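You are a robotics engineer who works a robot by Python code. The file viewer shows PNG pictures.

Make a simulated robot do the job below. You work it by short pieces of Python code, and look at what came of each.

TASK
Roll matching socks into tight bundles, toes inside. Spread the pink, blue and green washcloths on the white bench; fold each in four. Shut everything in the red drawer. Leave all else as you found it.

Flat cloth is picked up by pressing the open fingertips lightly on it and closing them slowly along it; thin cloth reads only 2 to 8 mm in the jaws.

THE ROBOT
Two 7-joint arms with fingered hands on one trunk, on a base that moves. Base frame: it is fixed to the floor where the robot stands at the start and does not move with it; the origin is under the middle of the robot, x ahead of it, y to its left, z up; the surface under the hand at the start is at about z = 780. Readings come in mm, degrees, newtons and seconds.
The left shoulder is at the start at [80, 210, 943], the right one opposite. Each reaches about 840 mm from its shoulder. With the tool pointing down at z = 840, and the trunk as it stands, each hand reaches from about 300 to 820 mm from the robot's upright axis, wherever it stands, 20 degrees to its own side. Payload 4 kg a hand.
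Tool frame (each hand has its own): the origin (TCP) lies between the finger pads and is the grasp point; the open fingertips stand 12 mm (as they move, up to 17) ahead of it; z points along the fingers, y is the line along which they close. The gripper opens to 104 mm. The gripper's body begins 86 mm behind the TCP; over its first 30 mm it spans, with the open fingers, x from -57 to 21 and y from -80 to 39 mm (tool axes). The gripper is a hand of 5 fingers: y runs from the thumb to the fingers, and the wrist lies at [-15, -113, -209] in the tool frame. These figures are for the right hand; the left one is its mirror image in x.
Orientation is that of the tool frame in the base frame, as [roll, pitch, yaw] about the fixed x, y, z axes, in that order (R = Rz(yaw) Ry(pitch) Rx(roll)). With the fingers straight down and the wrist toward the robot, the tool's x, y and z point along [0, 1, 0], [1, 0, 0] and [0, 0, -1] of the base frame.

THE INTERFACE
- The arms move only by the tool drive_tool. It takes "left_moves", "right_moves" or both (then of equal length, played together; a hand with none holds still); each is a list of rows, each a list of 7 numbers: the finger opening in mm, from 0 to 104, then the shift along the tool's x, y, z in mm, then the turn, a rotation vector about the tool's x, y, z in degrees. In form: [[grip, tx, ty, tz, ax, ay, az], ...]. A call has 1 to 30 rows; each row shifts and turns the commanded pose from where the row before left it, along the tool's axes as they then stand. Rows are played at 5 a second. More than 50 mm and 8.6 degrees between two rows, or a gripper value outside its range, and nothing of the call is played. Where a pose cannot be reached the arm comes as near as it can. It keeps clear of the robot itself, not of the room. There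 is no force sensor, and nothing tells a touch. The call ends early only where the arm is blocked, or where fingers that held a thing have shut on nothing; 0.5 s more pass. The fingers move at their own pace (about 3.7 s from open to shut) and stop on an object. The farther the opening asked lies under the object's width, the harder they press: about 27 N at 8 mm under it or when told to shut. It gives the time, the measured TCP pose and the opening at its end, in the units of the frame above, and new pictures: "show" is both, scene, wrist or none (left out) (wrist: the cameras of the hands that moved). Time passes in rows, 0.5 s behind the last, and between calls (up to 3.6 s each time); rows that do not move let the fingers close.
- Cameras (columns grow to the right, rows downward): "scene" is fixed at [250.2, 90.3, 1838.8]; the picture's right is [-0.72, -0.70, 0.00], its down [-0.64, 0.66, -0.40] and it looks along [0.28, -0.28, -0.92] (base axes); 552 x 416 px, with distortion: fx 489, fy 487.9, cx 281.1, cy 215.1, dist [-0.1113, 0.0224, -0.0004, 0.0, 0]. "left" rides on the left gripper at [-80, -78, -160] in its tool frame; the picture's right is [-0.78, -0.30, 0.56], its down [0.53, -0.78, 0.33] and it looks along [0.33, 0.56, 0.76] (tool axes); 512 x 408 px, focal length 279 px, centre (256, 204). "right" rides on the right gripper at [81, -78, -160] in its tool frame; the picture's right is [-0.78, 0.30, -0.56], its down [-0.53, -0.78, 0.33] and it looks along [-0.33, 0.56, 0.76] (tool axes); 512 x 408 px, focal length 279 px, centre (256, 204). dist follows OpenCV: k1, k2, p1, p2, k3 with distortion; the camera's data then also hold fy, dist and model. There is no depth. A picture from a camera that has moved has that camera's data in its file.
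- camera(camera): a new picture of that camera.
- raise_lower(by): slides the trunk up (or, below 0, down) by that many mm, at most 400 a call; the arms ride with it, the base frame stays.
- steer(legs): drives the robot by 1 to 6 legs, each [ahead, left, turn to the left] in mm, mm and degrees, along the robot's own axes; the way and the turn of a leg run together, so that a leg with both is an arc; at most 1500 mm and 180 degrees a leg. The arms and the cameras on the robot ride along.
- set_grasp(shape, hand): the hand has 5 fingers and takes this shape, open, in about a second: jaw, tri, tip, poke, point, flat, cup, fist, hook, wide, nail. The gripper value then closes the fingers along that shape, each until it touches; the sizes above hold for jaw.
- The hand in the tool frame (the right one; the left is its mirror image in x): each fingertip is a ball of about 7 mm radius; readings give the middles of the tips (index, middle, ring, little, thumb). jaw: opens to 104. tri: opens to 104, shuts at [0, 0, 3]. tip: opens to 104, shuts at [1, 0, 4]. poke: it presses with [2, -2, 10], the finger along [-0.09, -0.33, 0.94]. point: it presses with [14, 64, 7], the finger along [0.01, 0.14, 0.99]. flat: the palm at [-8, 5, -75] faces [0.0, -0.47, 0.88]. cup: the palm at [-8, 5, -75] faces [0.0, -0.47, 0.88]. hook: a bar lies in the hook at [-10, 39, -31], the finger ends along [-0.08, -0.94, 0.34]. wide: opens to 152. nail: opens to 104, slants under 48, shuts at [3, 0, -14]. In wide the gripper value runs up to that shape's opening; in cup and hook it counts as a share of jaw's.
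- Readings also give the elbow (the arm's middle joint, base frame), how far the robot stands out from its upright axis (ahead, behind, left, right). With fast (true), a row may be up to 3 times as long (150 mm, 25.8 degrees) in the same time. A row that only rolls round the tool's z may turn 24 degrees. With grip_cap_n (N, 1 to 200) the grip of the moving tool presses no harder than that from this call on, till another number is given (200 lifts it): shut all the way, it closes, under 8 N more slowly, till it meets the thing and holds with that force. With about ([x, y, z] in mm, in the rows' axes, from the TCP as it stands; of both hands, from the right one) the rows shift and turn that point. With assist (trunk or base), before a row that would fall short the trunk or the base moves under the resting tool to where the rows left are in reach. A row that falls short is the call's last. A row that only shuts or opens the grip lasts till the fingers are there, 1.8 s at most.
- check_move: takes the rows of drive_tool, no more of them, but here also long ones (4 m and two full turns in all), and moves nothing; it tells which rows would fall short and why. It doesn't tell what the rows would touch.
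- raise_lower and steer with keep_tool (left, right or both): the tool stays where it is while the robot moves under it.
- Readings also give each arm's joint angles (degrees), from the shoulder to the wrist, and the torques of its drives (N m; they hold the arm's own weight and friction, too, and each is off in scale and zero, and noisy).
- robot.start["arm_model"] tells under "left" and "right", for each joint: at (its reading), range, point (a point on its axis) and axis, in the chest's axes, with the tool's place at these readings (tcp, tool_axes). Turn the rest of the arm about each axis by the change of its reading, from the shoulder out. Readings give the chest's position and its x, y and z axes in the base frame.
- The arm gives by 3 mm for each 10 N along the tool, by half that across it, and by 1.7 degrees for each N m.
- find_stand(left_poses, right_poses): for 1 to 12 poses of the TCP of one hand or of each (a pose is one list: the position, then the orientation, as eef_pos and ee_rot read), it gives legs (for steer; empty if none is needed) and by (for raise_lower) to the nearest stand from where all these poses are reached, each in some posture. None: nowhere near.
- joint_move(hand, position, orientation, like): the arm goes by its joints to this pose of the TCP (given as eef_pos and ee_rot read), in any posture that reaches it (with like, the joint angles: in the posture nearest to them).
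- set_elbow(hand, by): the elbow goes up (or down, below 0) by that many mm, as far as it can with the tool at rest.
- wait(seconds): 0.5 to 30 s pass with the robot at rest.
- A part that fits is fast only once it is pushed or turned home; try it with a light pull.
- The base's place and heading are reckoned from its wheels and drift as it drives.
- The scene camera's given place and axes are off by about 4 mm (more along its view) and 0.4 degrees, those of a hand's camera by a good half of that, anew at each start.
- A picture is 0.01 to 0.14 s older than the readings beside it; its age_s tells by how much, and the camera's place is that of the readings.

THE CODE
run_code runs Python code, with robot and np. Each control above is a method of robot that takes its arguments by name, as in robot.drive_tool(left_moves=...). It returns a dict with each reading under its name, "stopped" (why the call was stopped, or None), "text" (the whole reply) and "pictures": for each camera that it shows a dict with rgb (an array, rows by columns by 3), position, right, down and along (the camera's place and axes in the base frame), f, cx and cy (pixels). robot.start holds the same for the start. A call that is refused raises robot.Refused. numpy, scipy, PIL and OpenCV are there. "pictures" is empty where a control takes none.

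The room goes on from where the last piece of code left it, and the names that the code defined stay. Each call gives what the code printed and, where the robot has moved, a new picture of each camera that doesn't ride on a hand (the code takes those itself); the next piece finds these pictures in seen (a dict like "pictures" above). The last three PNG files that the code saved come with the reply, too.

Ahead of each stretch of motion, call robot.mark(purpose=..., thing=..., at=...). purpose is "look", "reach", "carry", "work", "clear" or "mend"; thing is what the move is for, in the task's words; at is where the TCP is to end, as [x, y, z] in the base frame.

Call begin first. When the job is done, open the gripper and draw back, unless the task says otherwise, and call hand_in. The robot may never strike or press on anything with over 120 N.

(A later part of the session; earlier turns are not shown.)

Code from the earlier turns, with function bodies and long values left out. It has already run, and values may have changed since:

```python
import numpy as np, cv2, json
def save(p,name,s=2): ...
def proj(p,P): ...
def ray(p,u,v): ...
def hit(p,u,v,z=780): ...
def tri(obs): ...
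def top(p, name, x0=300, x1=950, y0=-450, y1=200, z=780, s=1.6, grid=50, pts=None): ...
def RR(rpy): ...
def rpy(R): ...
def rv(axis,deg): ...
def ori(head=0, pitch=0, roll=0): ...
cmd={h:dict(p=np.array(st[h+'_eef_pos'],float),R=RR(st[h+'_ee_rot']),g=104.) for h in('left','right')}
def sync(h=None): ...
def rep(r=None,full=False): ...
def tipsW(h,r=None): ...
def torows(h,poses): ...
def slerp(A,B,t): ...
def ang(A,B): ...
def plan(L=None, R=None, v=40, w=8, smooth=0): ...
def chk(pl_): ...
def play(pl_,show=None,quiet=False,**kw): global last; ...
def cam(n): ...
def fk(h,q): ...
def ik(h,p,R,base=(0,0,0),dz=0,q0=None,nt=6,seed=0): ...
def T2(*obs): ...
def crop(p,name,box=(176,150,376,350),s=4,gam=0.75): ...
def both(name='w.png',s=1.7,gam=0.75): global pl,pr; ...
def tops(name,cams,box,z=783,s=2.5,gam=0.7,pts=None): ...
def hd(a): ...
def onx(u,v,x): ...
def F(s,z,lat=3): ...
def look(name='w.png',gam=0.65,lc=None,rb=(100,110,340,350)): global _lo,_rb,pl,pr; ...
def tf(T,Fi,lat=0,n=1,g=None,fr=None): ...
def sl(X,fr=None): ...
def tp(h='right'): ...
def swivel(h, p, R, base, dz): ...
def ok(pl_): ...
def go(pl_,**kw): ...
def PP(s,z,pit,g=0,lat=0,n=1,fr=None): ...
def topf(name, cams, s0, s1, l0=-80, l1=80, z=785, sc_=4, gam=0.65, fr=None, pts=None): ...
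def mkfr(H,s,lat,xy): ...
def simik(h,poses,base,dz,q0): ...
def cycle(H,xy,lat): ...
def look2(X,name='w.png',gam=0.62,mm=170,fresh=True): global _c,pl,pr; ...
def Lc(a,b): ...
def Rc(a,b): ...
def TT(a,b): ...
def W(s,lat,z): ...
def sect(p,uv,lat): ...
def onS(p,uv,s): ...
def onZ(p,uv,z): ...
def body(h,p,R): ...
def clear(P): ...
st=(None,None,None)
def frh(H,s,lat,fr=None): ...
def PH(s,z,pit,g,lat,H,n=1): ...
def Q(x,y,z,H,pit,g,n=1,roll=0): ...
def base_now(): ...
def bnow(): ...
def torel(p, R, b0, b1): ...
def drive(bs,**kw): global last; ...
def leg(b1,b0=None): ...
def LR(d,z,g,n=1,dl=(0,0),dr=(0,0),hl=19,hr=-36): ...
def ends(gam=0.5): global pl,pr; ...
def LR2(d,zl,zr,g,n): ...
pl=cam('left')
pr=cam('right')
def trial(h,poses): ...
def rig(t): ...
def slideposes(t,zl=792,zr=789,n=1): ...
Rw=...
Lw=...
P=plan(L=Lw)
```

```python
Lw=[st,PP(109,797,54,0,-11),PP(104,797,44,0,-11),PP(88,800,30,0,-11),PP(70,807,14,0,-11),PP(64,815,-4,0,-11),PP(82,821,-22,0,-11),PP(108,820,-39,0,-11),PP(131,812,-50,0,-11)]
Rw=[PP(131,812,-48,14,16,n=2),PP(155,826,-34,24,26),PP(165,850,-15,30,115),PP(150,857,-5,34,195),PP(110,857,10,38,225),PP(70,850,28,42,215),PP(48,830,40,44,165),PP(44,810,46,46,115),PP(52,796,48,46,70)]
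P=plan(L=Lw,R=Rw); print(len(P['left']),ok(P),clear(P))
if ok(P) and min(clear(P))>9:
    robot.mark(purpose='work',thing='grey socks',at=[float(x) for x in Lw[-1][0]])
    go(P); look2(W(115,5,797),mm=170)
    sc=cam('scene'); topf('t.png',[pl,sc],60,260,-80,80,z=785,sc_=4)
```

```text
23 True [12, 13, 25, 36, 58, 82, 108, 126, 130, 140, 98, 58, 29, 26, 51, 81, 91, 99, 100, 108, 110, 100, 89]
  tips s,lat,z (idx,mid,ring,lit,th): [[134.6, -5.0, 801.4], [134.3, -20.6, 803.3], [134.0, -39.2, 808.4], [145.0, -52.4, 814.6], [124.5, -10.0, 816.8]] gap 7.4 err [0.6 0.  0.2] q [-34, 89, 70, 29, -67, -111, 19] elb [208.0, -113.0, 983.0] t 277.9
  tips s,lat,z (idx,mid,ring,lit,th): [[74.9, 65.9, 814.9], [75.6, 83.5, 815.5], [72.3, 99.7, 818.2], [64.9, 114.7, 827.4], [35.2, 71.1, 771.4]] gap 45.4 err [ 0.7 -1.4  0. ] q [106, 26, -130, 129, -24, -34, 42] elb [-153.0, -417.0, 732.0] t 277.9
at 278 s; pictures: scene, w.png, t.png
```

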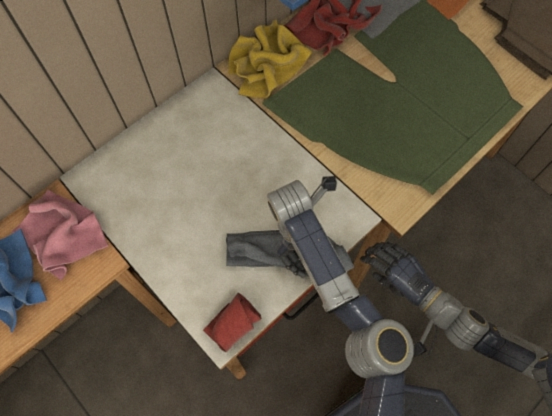

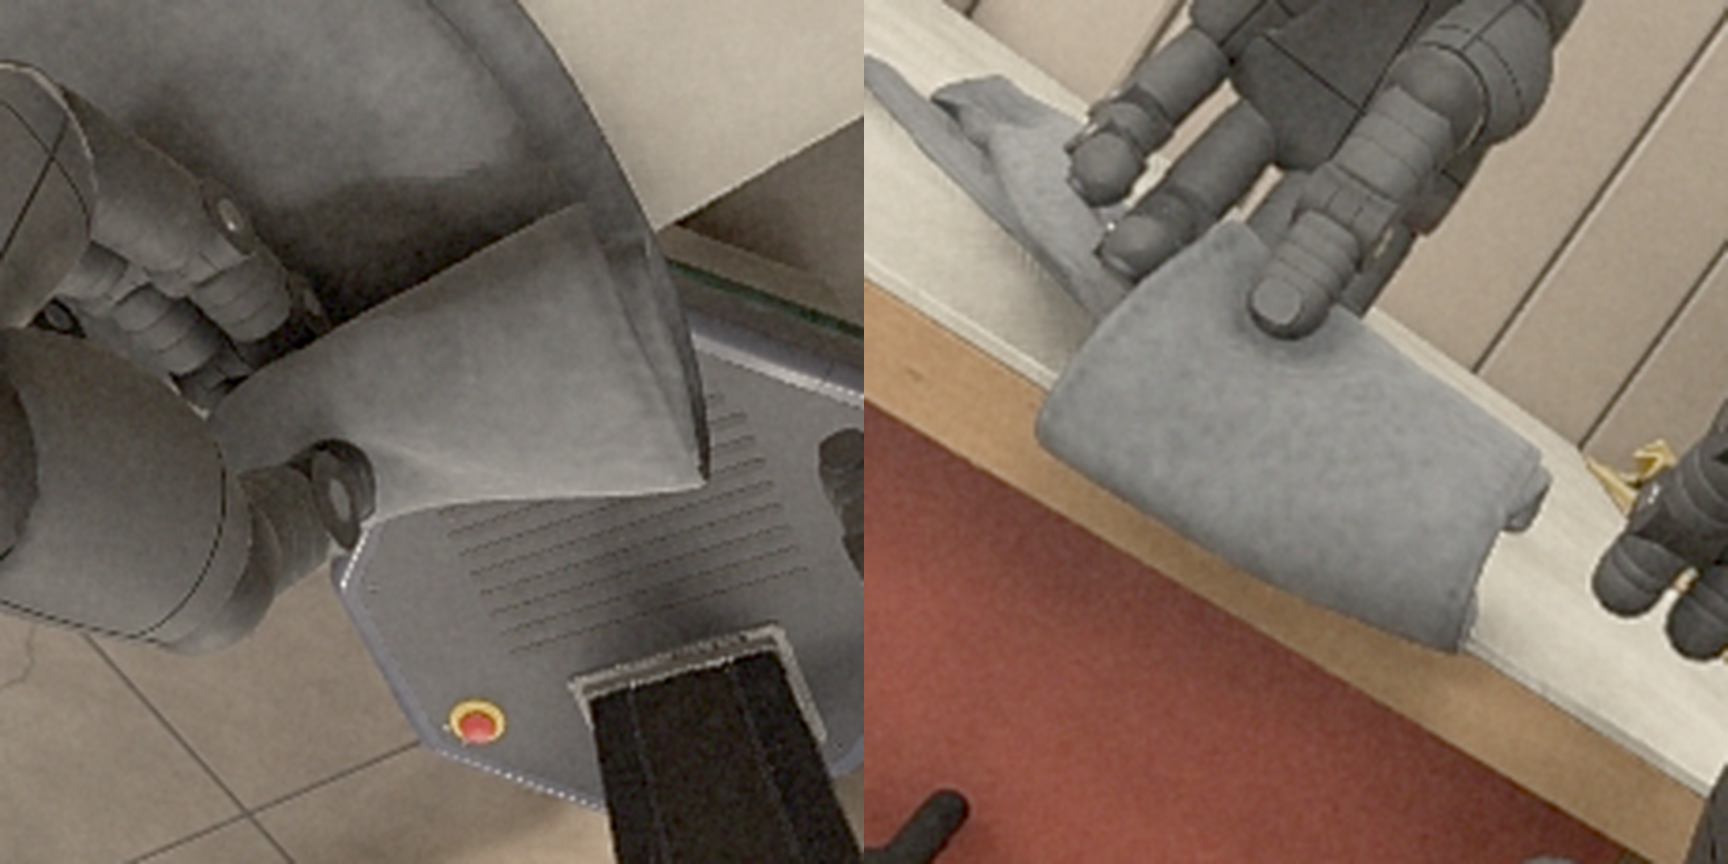

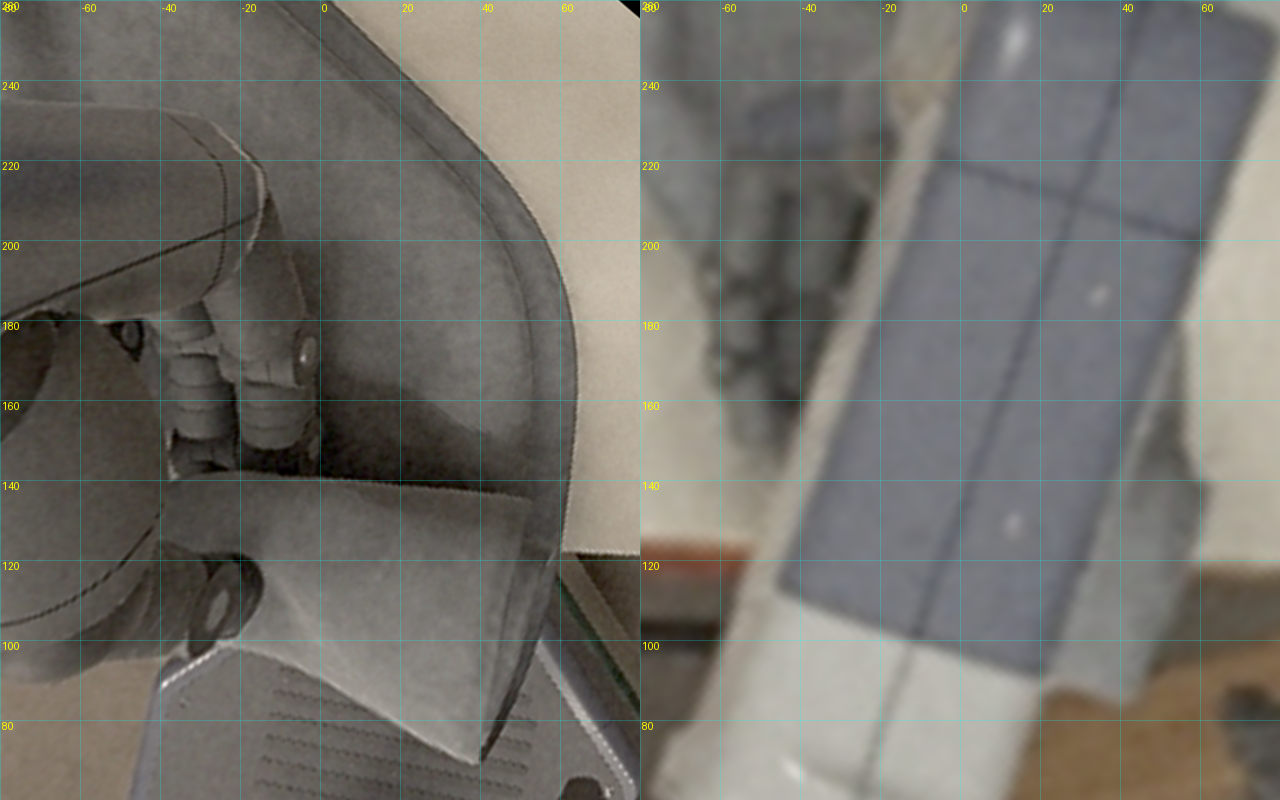

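```python
for a,b in [((705,483),(1458,650)),((705,483),(1470,590)),((585,205),(1540,460)),((585,205),(1547,485)),((365,525),(1040,435))]:
    print(a,b,TT(a,b))
for b in [(1040,435),(1200,540),(1330,605),(1458,650)]:
    print([onS(pr,Rc(*b),s) for s in (80,90,100)])
```

```text
(705, 483) (1458, 650) (array([ 72.,  42., 789.]), np.float64(2.8))
(705, 483) (1470, 590) (array([ 78.,  42., 798.]), np.float64(0.1))
(585, 205) (1540, 460) (array([146.,  55., 817.]), np.float64(1.3))
(585, 205) (1547, 485) (array([144.,  57., 813.]), np.float64(2.6))
(365, 525) (1040, 435) (array([ 94., -30., 777.]), np.float64(1.3))
[array([ 80., -30., 782.]), array([ 90., -31., 779.]), array([100., -32., 775.])]
[array([ 80.,  -1., 780.]), array([ 90.,  -0., 777.]), array([100.,   0., 774.])]
[array([ 80.,  23., 782.]), array([ 90.,  25., 779.]), array([100.,  27., 776.])]
[array([ 80.,  47., 787.]), array([ 90.,  50., 784.]), array([100.,  52., 781.])]
at 278 s; pictures: none, as the robot has not moved
```

```python
Rw=[tf((55,762),(90,828),42,n=3),tf((88,763),(110,827),19,n=2),tf((95,776),(109,819),19,n=4),tf((98,787),(107,805),19,n=5),tf((99,788),(107,804),19,n=3,g=0)]
P=plan(R=Rw); print(len(P['right']),ok(P),clear(P),[round(x[2]) for x in Rw])
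if ok(P):
    robot.mark(purpose='reach',thing='grey socks',at=[float(x) for x in Rw[-1][0]])
    go(P,grip_cap_n=10)
    look2(W(115,10,797),mm=170)
    sc=cam('scene'); topf('t.png',[pl,sc],60,360,-220,80,z=785,sc_=2.8)
```

```text
17 True [79, 69, 58, 41, 24, 24, 23, 22, 22, 22, 21, 21, 21, 21, 21, 21, 21] [60, 53, 30, 5, 0]
  tips s,lat,z (idx,mid,ring,lit,th): [[108.6, 14.1, 805.4], [107.0, 31.3, 804.1], [102.3, 48.2, 799.7], [89.9, 62.3, 805.1], [97.7, 19.9, 787.0]] gap 2.9 err [-0.  -1.   0.5] q [86, 22, -127, 110, -90, -34, 102] elb [-105.0, -418.0, 722.0] t 281.8
at 282 s; pictures: scene, w.png, t.png
```

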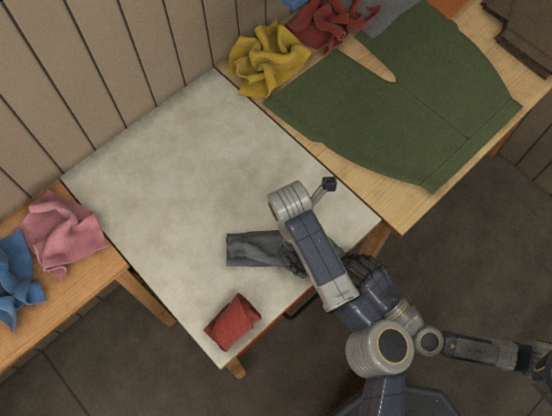

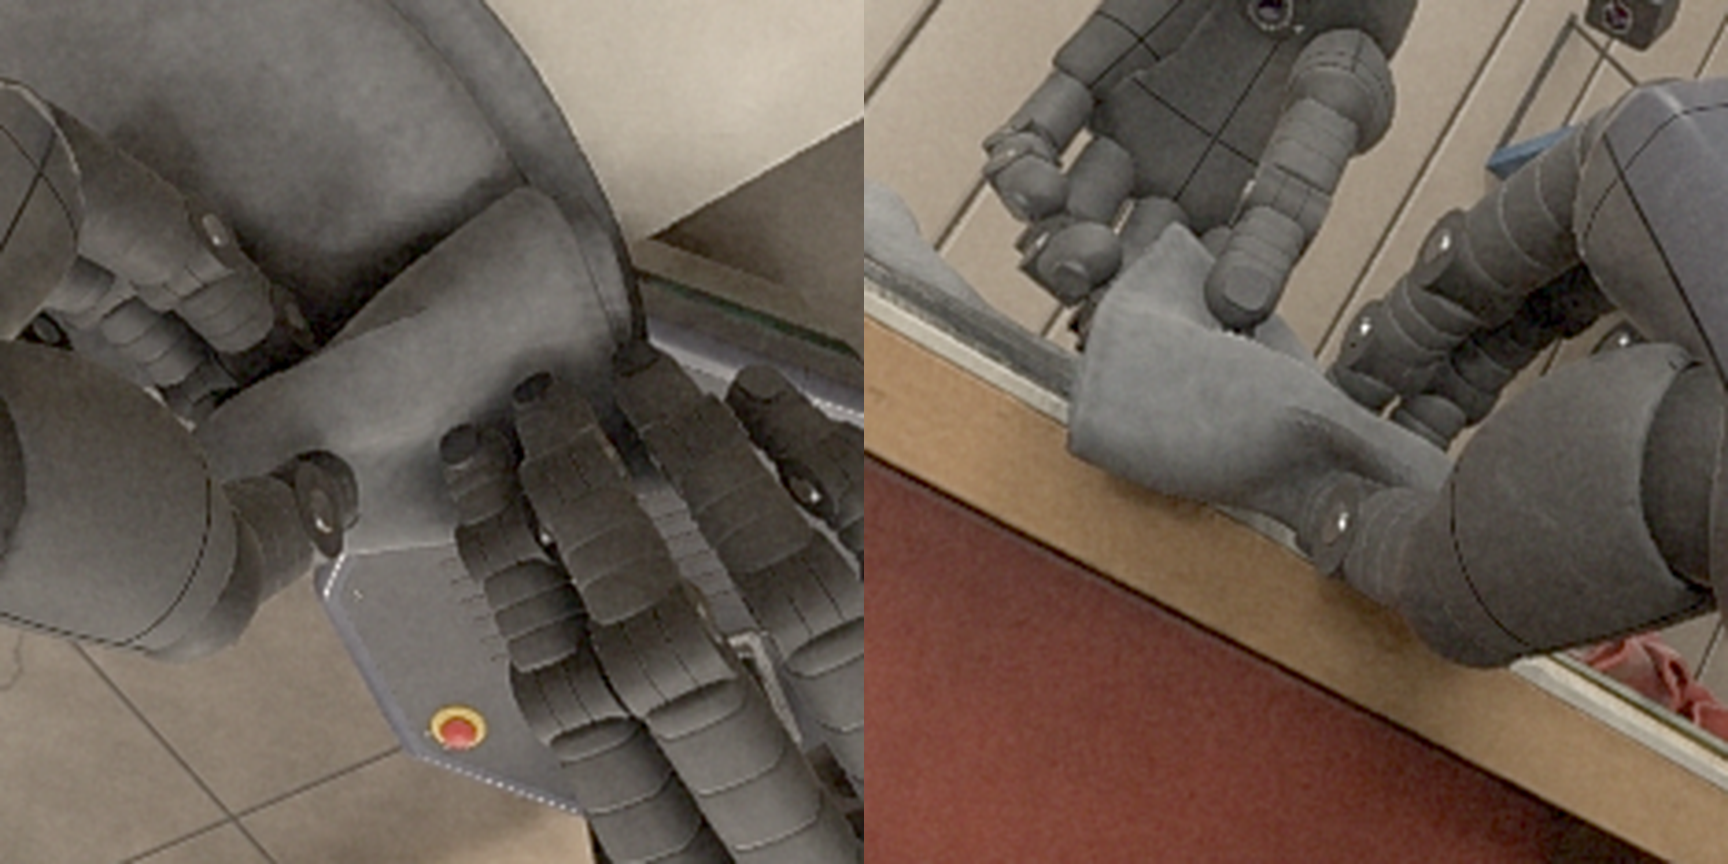

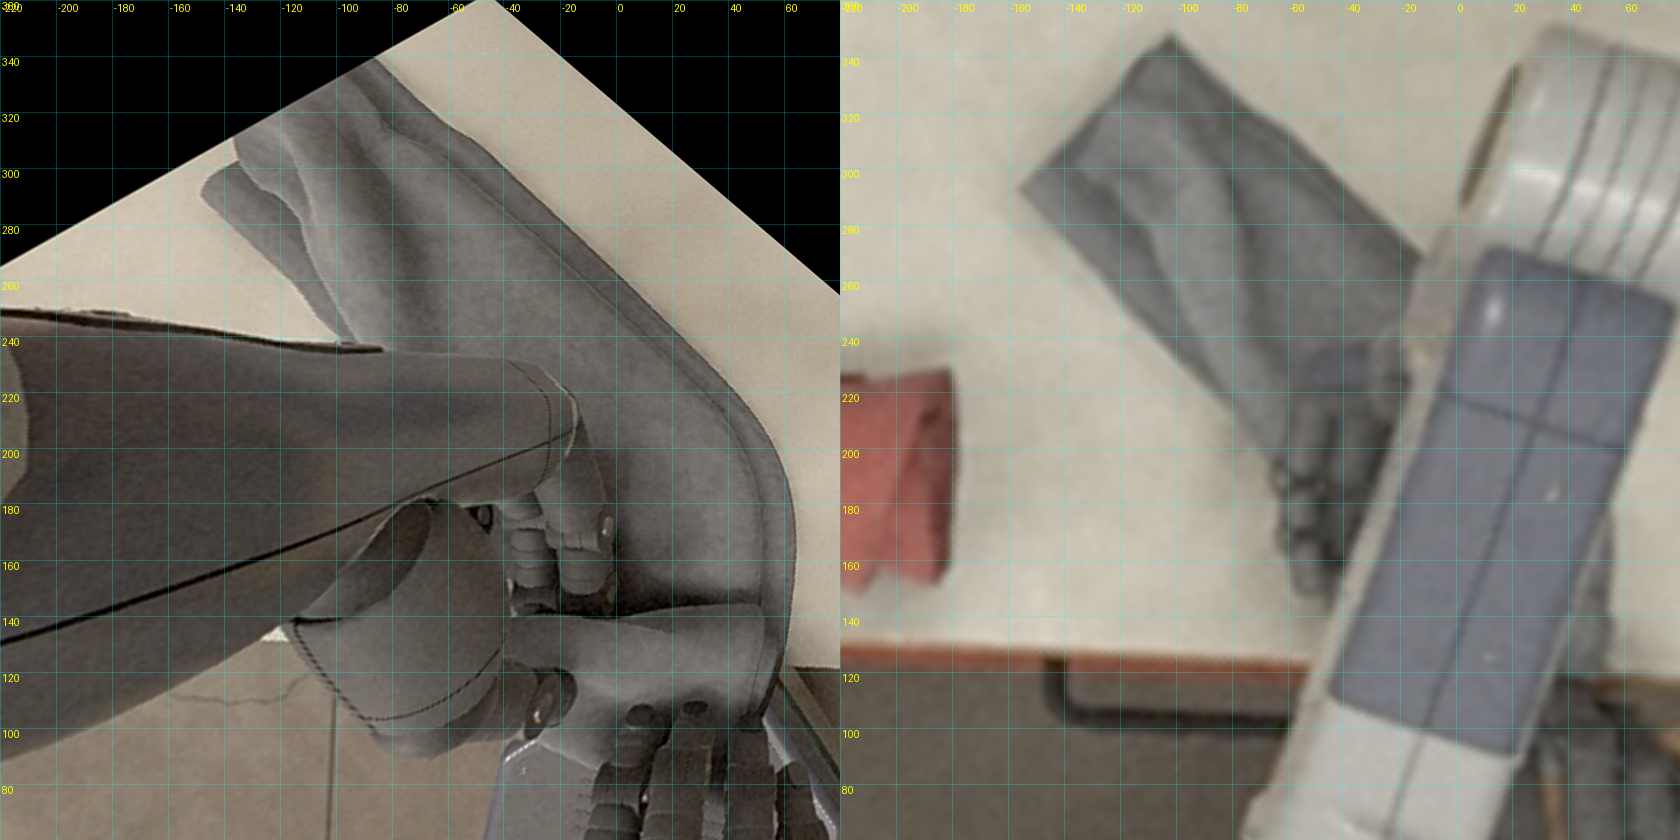

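```python
piv=np.array([165.,-32]); d0=np.array([107.7,-38.])
def sw(a,z,n=1):
    c,s_=np.cos(np.radians(a)),np.sin(np.radians(a)); p=piv+np.array([d0[0]*c-d0[1]*s_,d0[0]*s_+d0[1]*c])
    return PH(p[0],z,2,24,p[1],40-a,n)
Lw=[PP(134,815,-48,18,-11,n=3),PP(162,836,-34,24,-16),PH(225,838,-10,24,-50,25),sw(0,812),sw(0,799),sw(0,792.3,2)]
P=plan(L=Lw); print(len(P['left']),ok(P),clear(P))
Lw2=[sw(a,792.3) for a in (3,9,16,23,30,37,43,47,48)]
if ok(plan(L=Lw+Lw2)):
    robot.mark(purpose='reach',thing='grey socks',at=[float(x) for x in Lw[-1][0]])
    go(P)
    robot.mark(purpose='work',thing='grey socks',at=[float(x) for x in Lw2[-1][0]])
    P=plan(L=Lw2); print(clear(P)); go(P)
    look2(W(160,10,797),mm=240)
    sc=cam('scene'); topf('t.png',[pl,sc],60,360,-120,120,z=785,sc_=3)
```

```text
16 True [22, 23, 24, 37, 51, 65, 78, 89, 96, 104, 112, 115, 112, 103, 100, 97]
  tips s,lat,z (idx,mid,ring,lit,th): [[291.2, -78.8, 792.0], [281.0, -91.3, 792.0], [269.7, -104.3, 795.1], [262.3, -115.9, 807.9], [258.3, -57.6, 791.5]] gap 23.2 err [0.4 0.6 3. ] q [-41, 76, 49, 43, -83, -84, 58] elb [173.0, -124.0, 911.0] t 285.8
[96, 95, 93, 91, 89, 86, 84, 82, 82]
  tips s,lat,z (idx,mid,ring,lit,th): [[284.3, 29.3, 792.3], [287.0, 12.9, 791.9], [289.0, -4.2, 795.0], [292.7, -17.5, 807.8], [246.8, 18.8, 791.4]] gap 25.7 err [1.1 1.6 2.9] q [-47, 75, 55, 52, -61, -67, 9] elb [147.0, -138.0, 907.0] t 288.0
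at 288 s; pictures: scene, w.png, t.png
```

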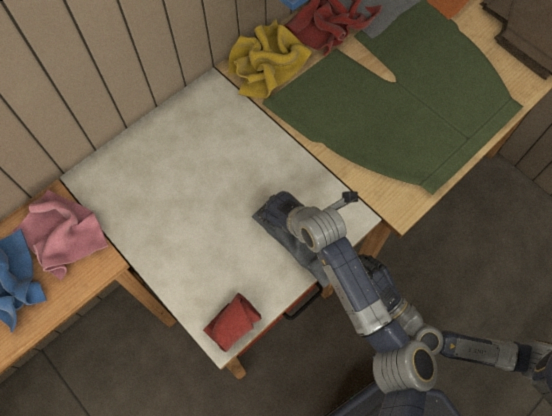

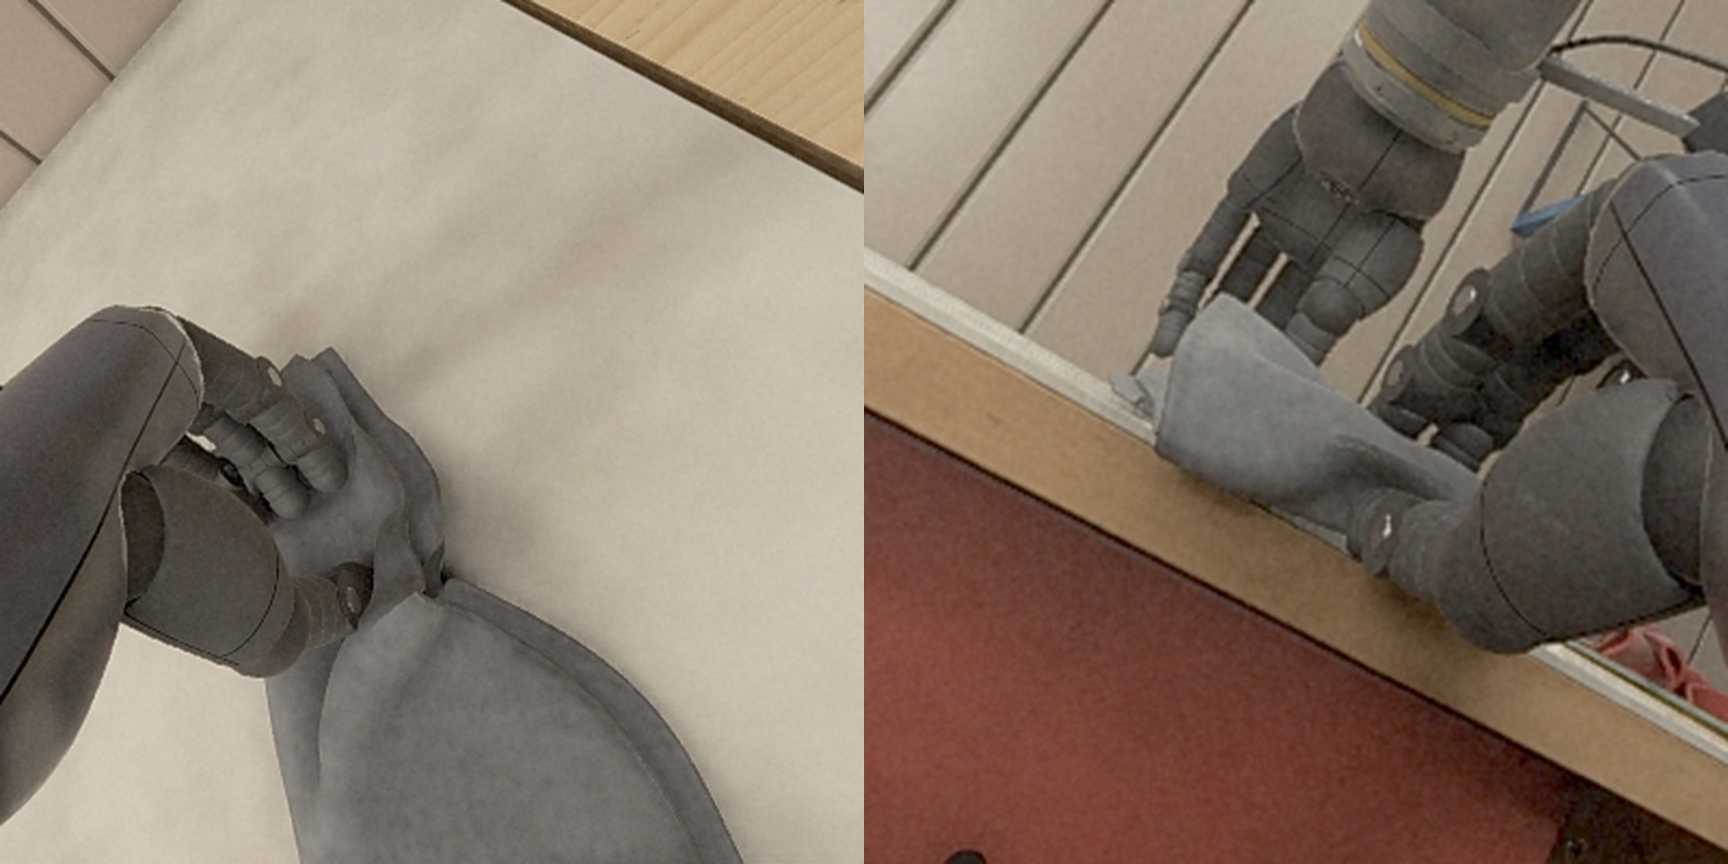

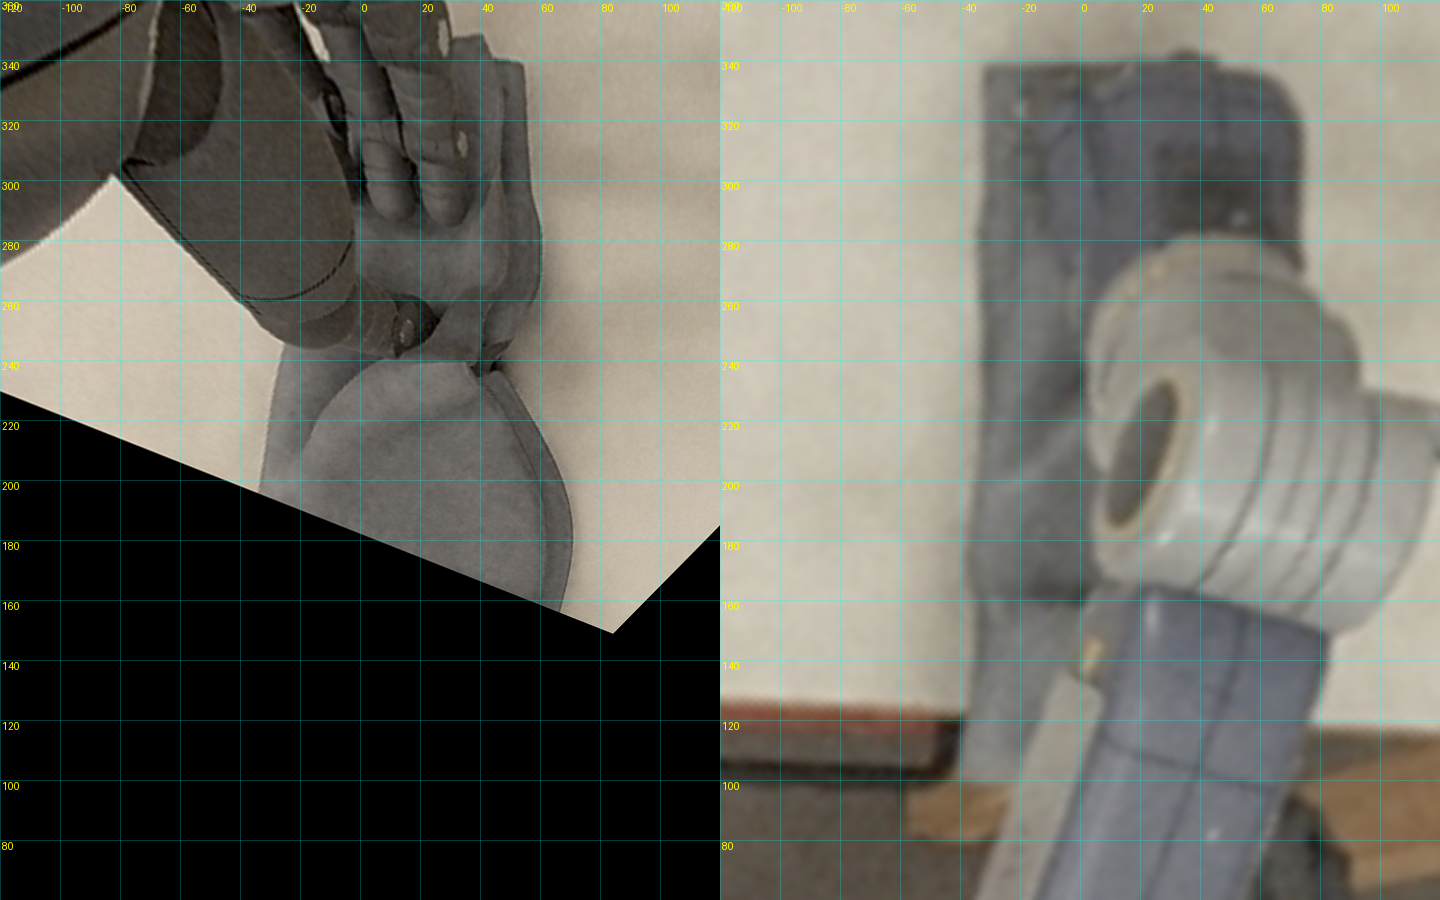

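```python
c=sl(cmd['left']['p']); print(c)
Lw=[PH(c[0]-24,792.3,2,24,c[1],-8,3),PH(c[0]-24,815,2,24,c[1],-8),PH(235,860,4,30,-50,-4),PP(205,877,10,36,-160),PP(150,875,20,40,-220),PP(95,858,30,46,-210),PP(62,835,40,50,-165),PP(50,812,46,54,-110),PP(56,798,50,56,-55)]
Rw=[PP(79,799,50,0,19),PP(78,800,46,0,19),PP(76,803,36,0,19),PP(74,810,18,0,19),PP(78,820,-2,0,19),PP(97,826,-23,0,19),PP(120,824,-40,0,19),PP(136,817,-48,0,19),PP(141,815,-50,0,19)]
P=plan(L=Lw,R=Rw); print(len(P['left']),ok(P),clear(P))
if ok(P) and min(clear(P))>14:
    robot.mark(purpose='work',thing='grey socks',at=[float(x) for x in Rw[-1][0]])
    go(P); look2(W(125,10,800),mm=200)
    sc=cam('scene'); topf('t.png',[pr,sc],60,340,-90,110,z=785,sc_=3.2)
```

```text
[265.3  22.6 792.3]
23 True [75, 69, 63, 73, 81, 88, 100, 102, 101, 111, 79, 43, 32, 34, 67, 113, 116, 119, 129, 135, 130, 109, 88]
  tips s,lat,z (idx,mid,ring,lit,th): [[81.1, -50.1, 821.8], [81.7, -66.5, 821.6], [78.3, -83.8, 824.7], [72.0, -98.3, 834.7], [34.9, -55.7, 767.6]] gap 55.0 err [ 0.1  0.8 -0.1] q [-90, 8, 32, 110, -81, -72, 61] elb [-2.0, 96.0, 696.0] t 293.3
  tips s,lat,z (idx,mid,ring,lit,th): [[143.0, 13.4, 808.3], [142.0, 31.8, 808.4], [142.6, 46.2, 815.0], [153.1, 61.4, 821.3], [131.4, 20.5, 822.7]] gap 0.7 err [ 0.6 -0.7  0.7] q [-6, 89, -64, 24, 69, -112, 16] elb [224.0, -345.0, 982.0] t 293.3
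at 293 s; pictures: scene, w.png, t.png
```

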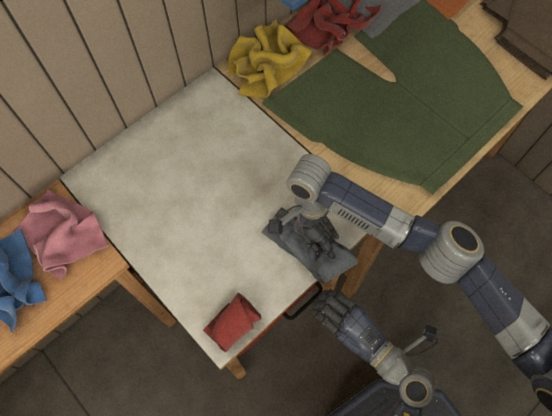

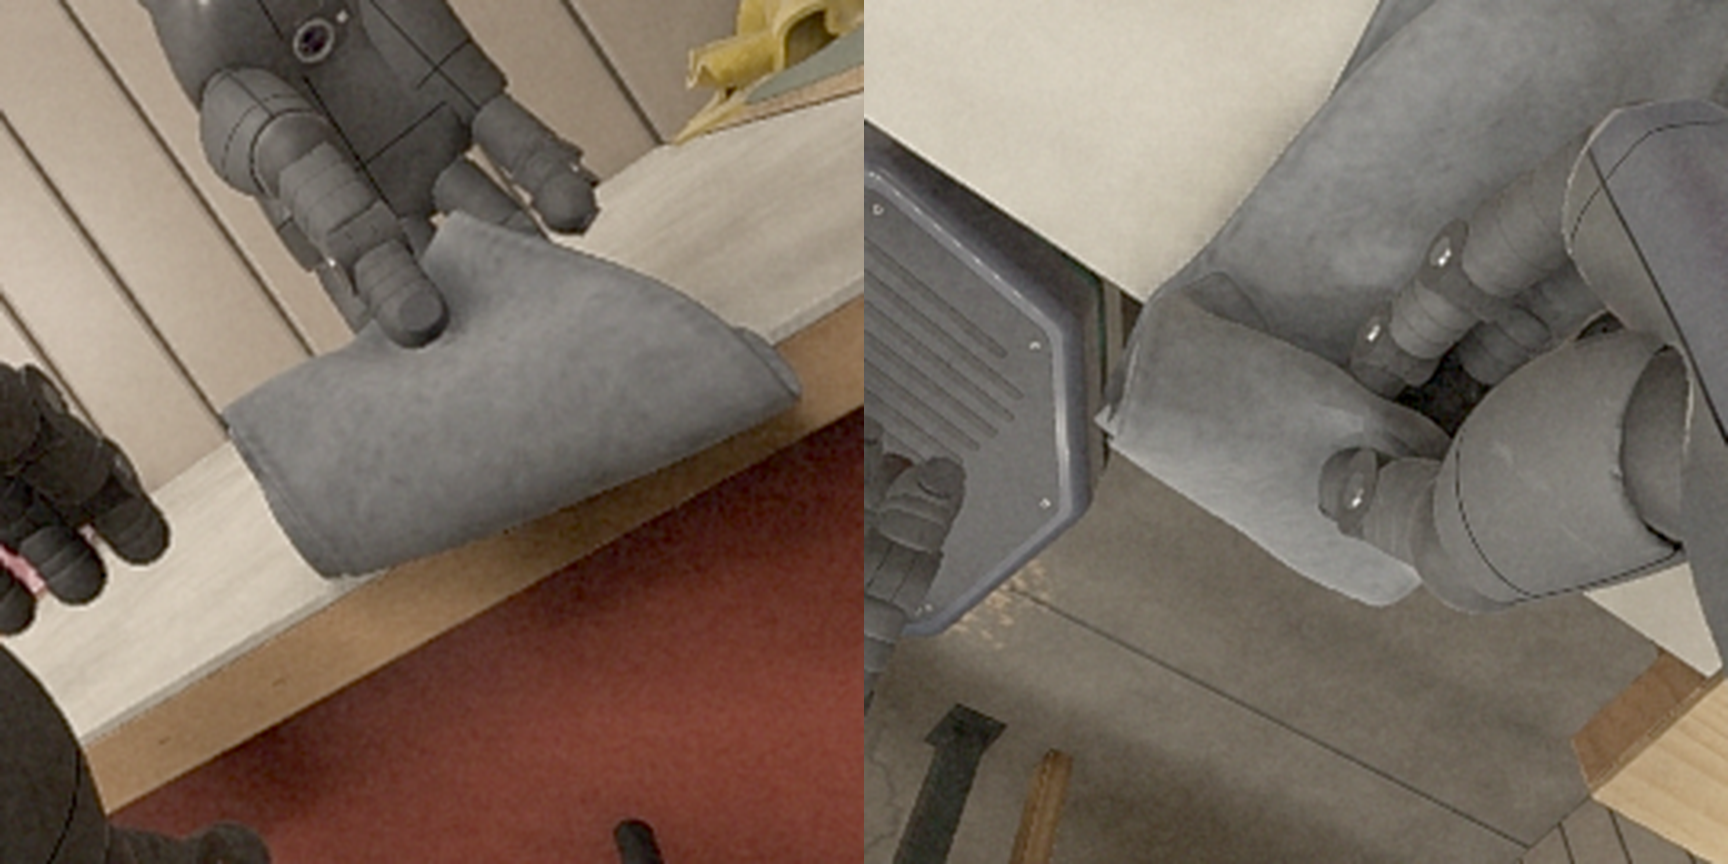

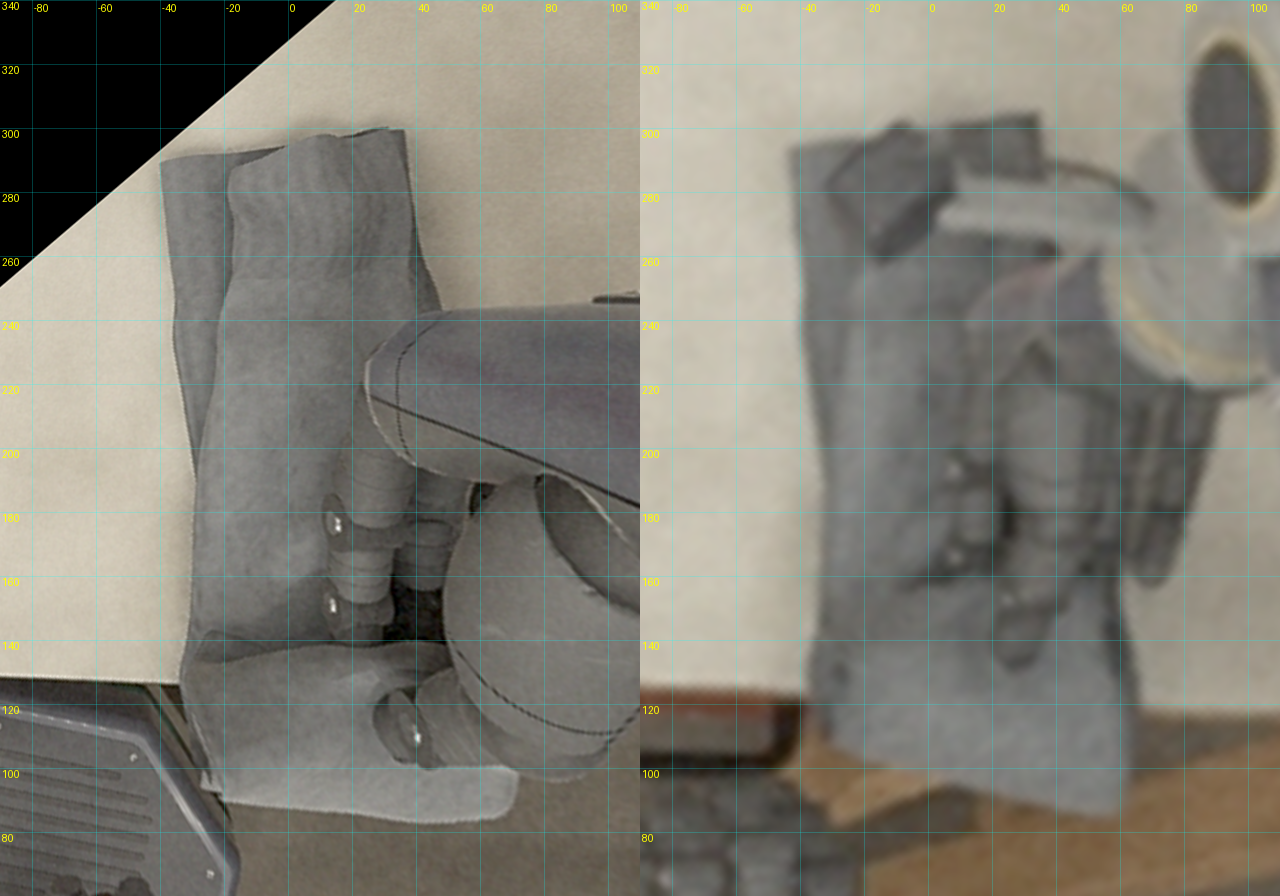

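```python
print(TT((335,578),(1105,425)),TT((228,412),(1160,305)),TT((228,412),(1120,440)),TT((798,390),(1385,603)))
Lw=[tf((66,763),(102,830),-28,n=3),tf((100,764),(124,835),-8,n=2),tf((109,778),(126,828),-8,n=4),tf((112,790),(124,812),-8,n=5),tf((113,791),(123,808),-8,n=3,g=0)]
P=plan(L=Lw); print(len(P['left']),ok(P),clear(P),[round(x[2]) for x in Lw])
if ok(P):
    robot.mark(purpose='reach',thing='grey socks',at=[float(x) for x in Lw[-1][0]])
    go(P,grip_cap_n=10)
    look2(W(120,10,800),mm=180)
```

```text
(array([ 97., -24., 790.]), np.float64(1.8)) (array([149., -35., 831.]), np.float64(5.6)) (array([122., -28., 832.]), np.float64(2.9)) (array([ 85.,  69., 780.]), np.float64(3.0))
17 True [77, 65, 54, 37, 20, 19, 17, 16, 15, 15, 15, 15, 15, 15, 15, 15, 15] [61, 60, 38, 10, 0]
  tips s,lat,z (idx,mid,ring,lit,th): [[124.8, -4.1, 811.7], [122.9, -20.9, 809.7], [116.6, -36.4, 806.4], [107.0, -52.0, 812.6], [112.3, -8.7, 790.6]] gap 7.0 err [-0.3  1.7  1.1] q [-80, 16, 33, 91, -103, -57, 80] elb [-1.0, 52.0, 702.0] t 297.2
at 297 s; pictures: scene, w.png
```

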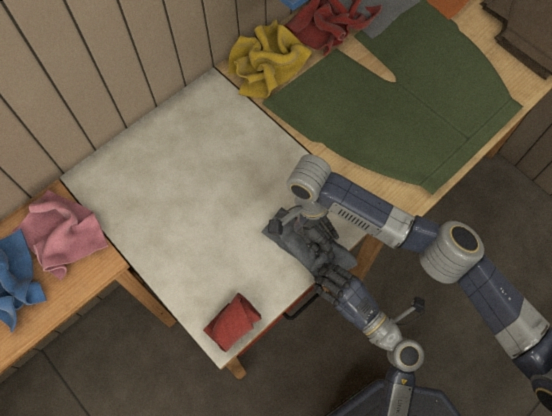

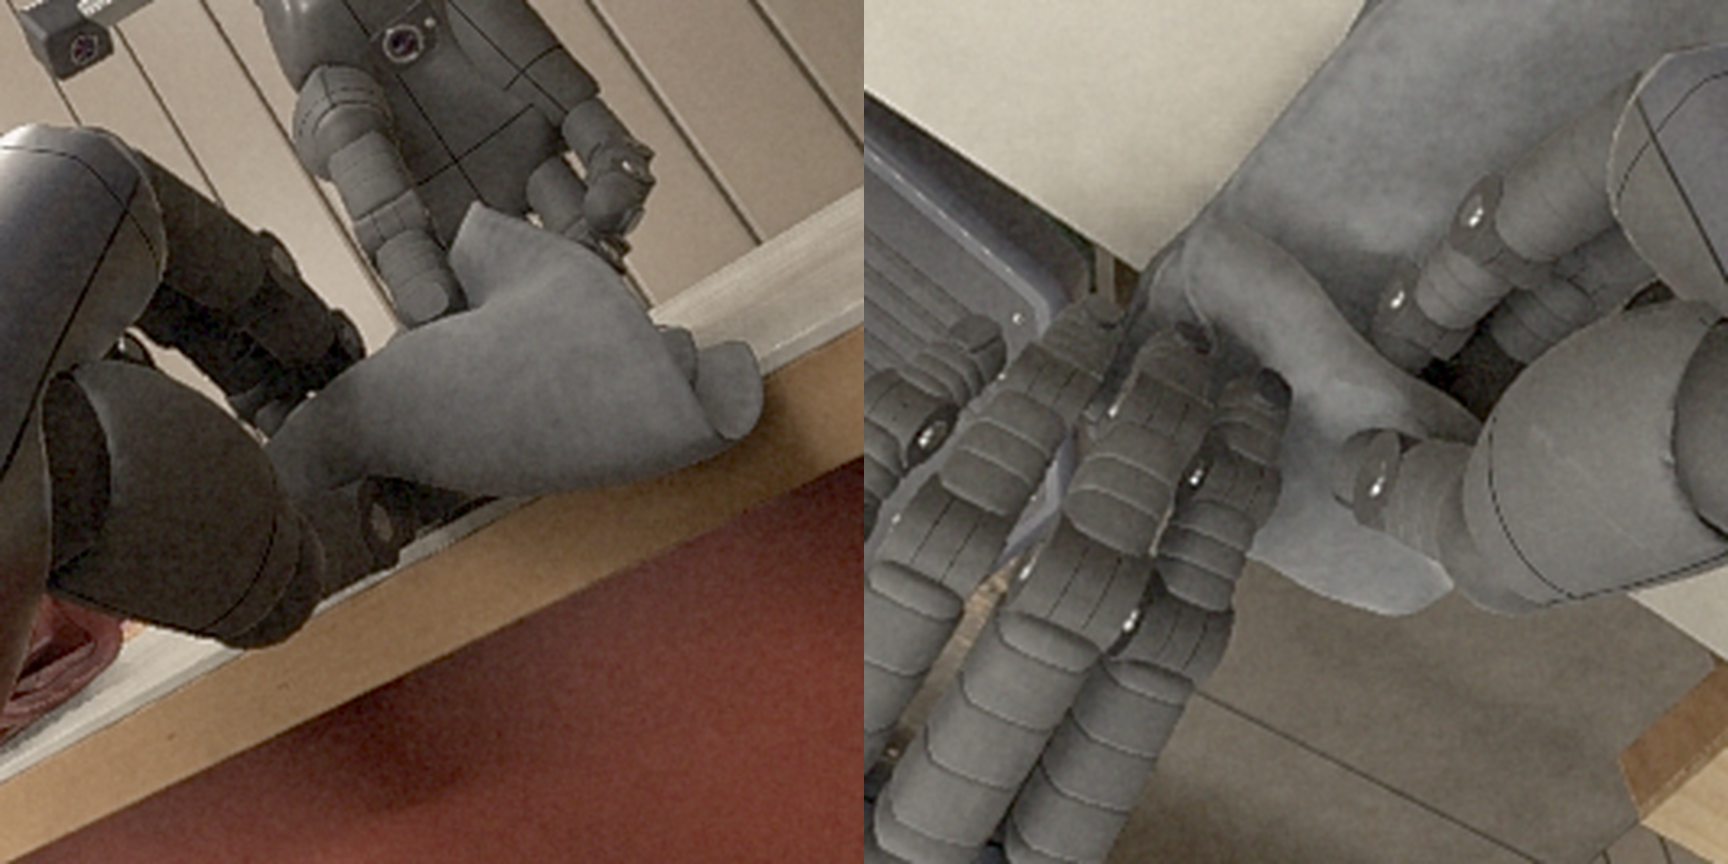

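```python
Lw=[st,st,PP(114,802,54,0,-8),PP(106,805,43,0,-8),PP(92,812,24,0,-8),PP(87,822,2,0,-8),PP(99,829,-21,0,-8),PP(122,826,-39,0,-8),PP(143,816,-50,0,-8)]
Rw=[PP(143,817,-48,16,20,n=3),PP(166,834,-33,26,32),PP(172,852,-15,32,120),PP(155,858,-5,36,198),PP(112,858,10,40,228),PP(72,850,28,44,215),PP(52,830,40,48,165),PP(48,812,46,50,115),PP(56,798,48,52,75)]
P=plan(L=Lw,R=Rw); print(len(P['left']),ok(P),clear(P))
if ok(P) and min(clear(P))>9:
    robot.mark(purpose='work',thing='grey socks',at=[float(x) for x in Lw[-1][0]])
    go(P); look2(W(125,10,800),mm=200)
    sc=cam('scene'); topf('t.png',[pl,sc],60,280,-90,110,z=785,sc_=3.6)
```

```text
25 True [16, 17, 18, 31, 44, 66, 88, 111, 131, 138, 145, 135, 100, 69, 33, 25, 52, 86, 94, 104, 107, 116, 113, 106, 96]
  tips s,lat,z (idx,mid,ring,lit,th): [[145.8, -2.8, 806.3], [146.5, -19.4, 807.8], [144.4, -36.5, 814.5], [155.5, -51.7, 821.5], [132.1, -7.6, 824.0]] gap 3.6 err [0.1 0.8 0.7] q [-30, 90, 64, 22, -60, -111, 23] elb [225.0, -97.0, 984.0] t 302.7
  tips s,lat,z (idx,mid,ring,lit,th): [[81.2, 69.3, 820.3], [80.3, 86.1, 819.5], [77.7, 103.4, 822.8], [70.6, 118.4, 831.6], [36.5, 76.7, 771.5]] gap 50.8 err [ 0.3 -0.3  0. ] q [107, 25, -130, 129, -21, -33, 38] elb [-152.0, -408.0, 728.0] t 302.7
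at 304 s; pictures: scene, w.png, t.png
```

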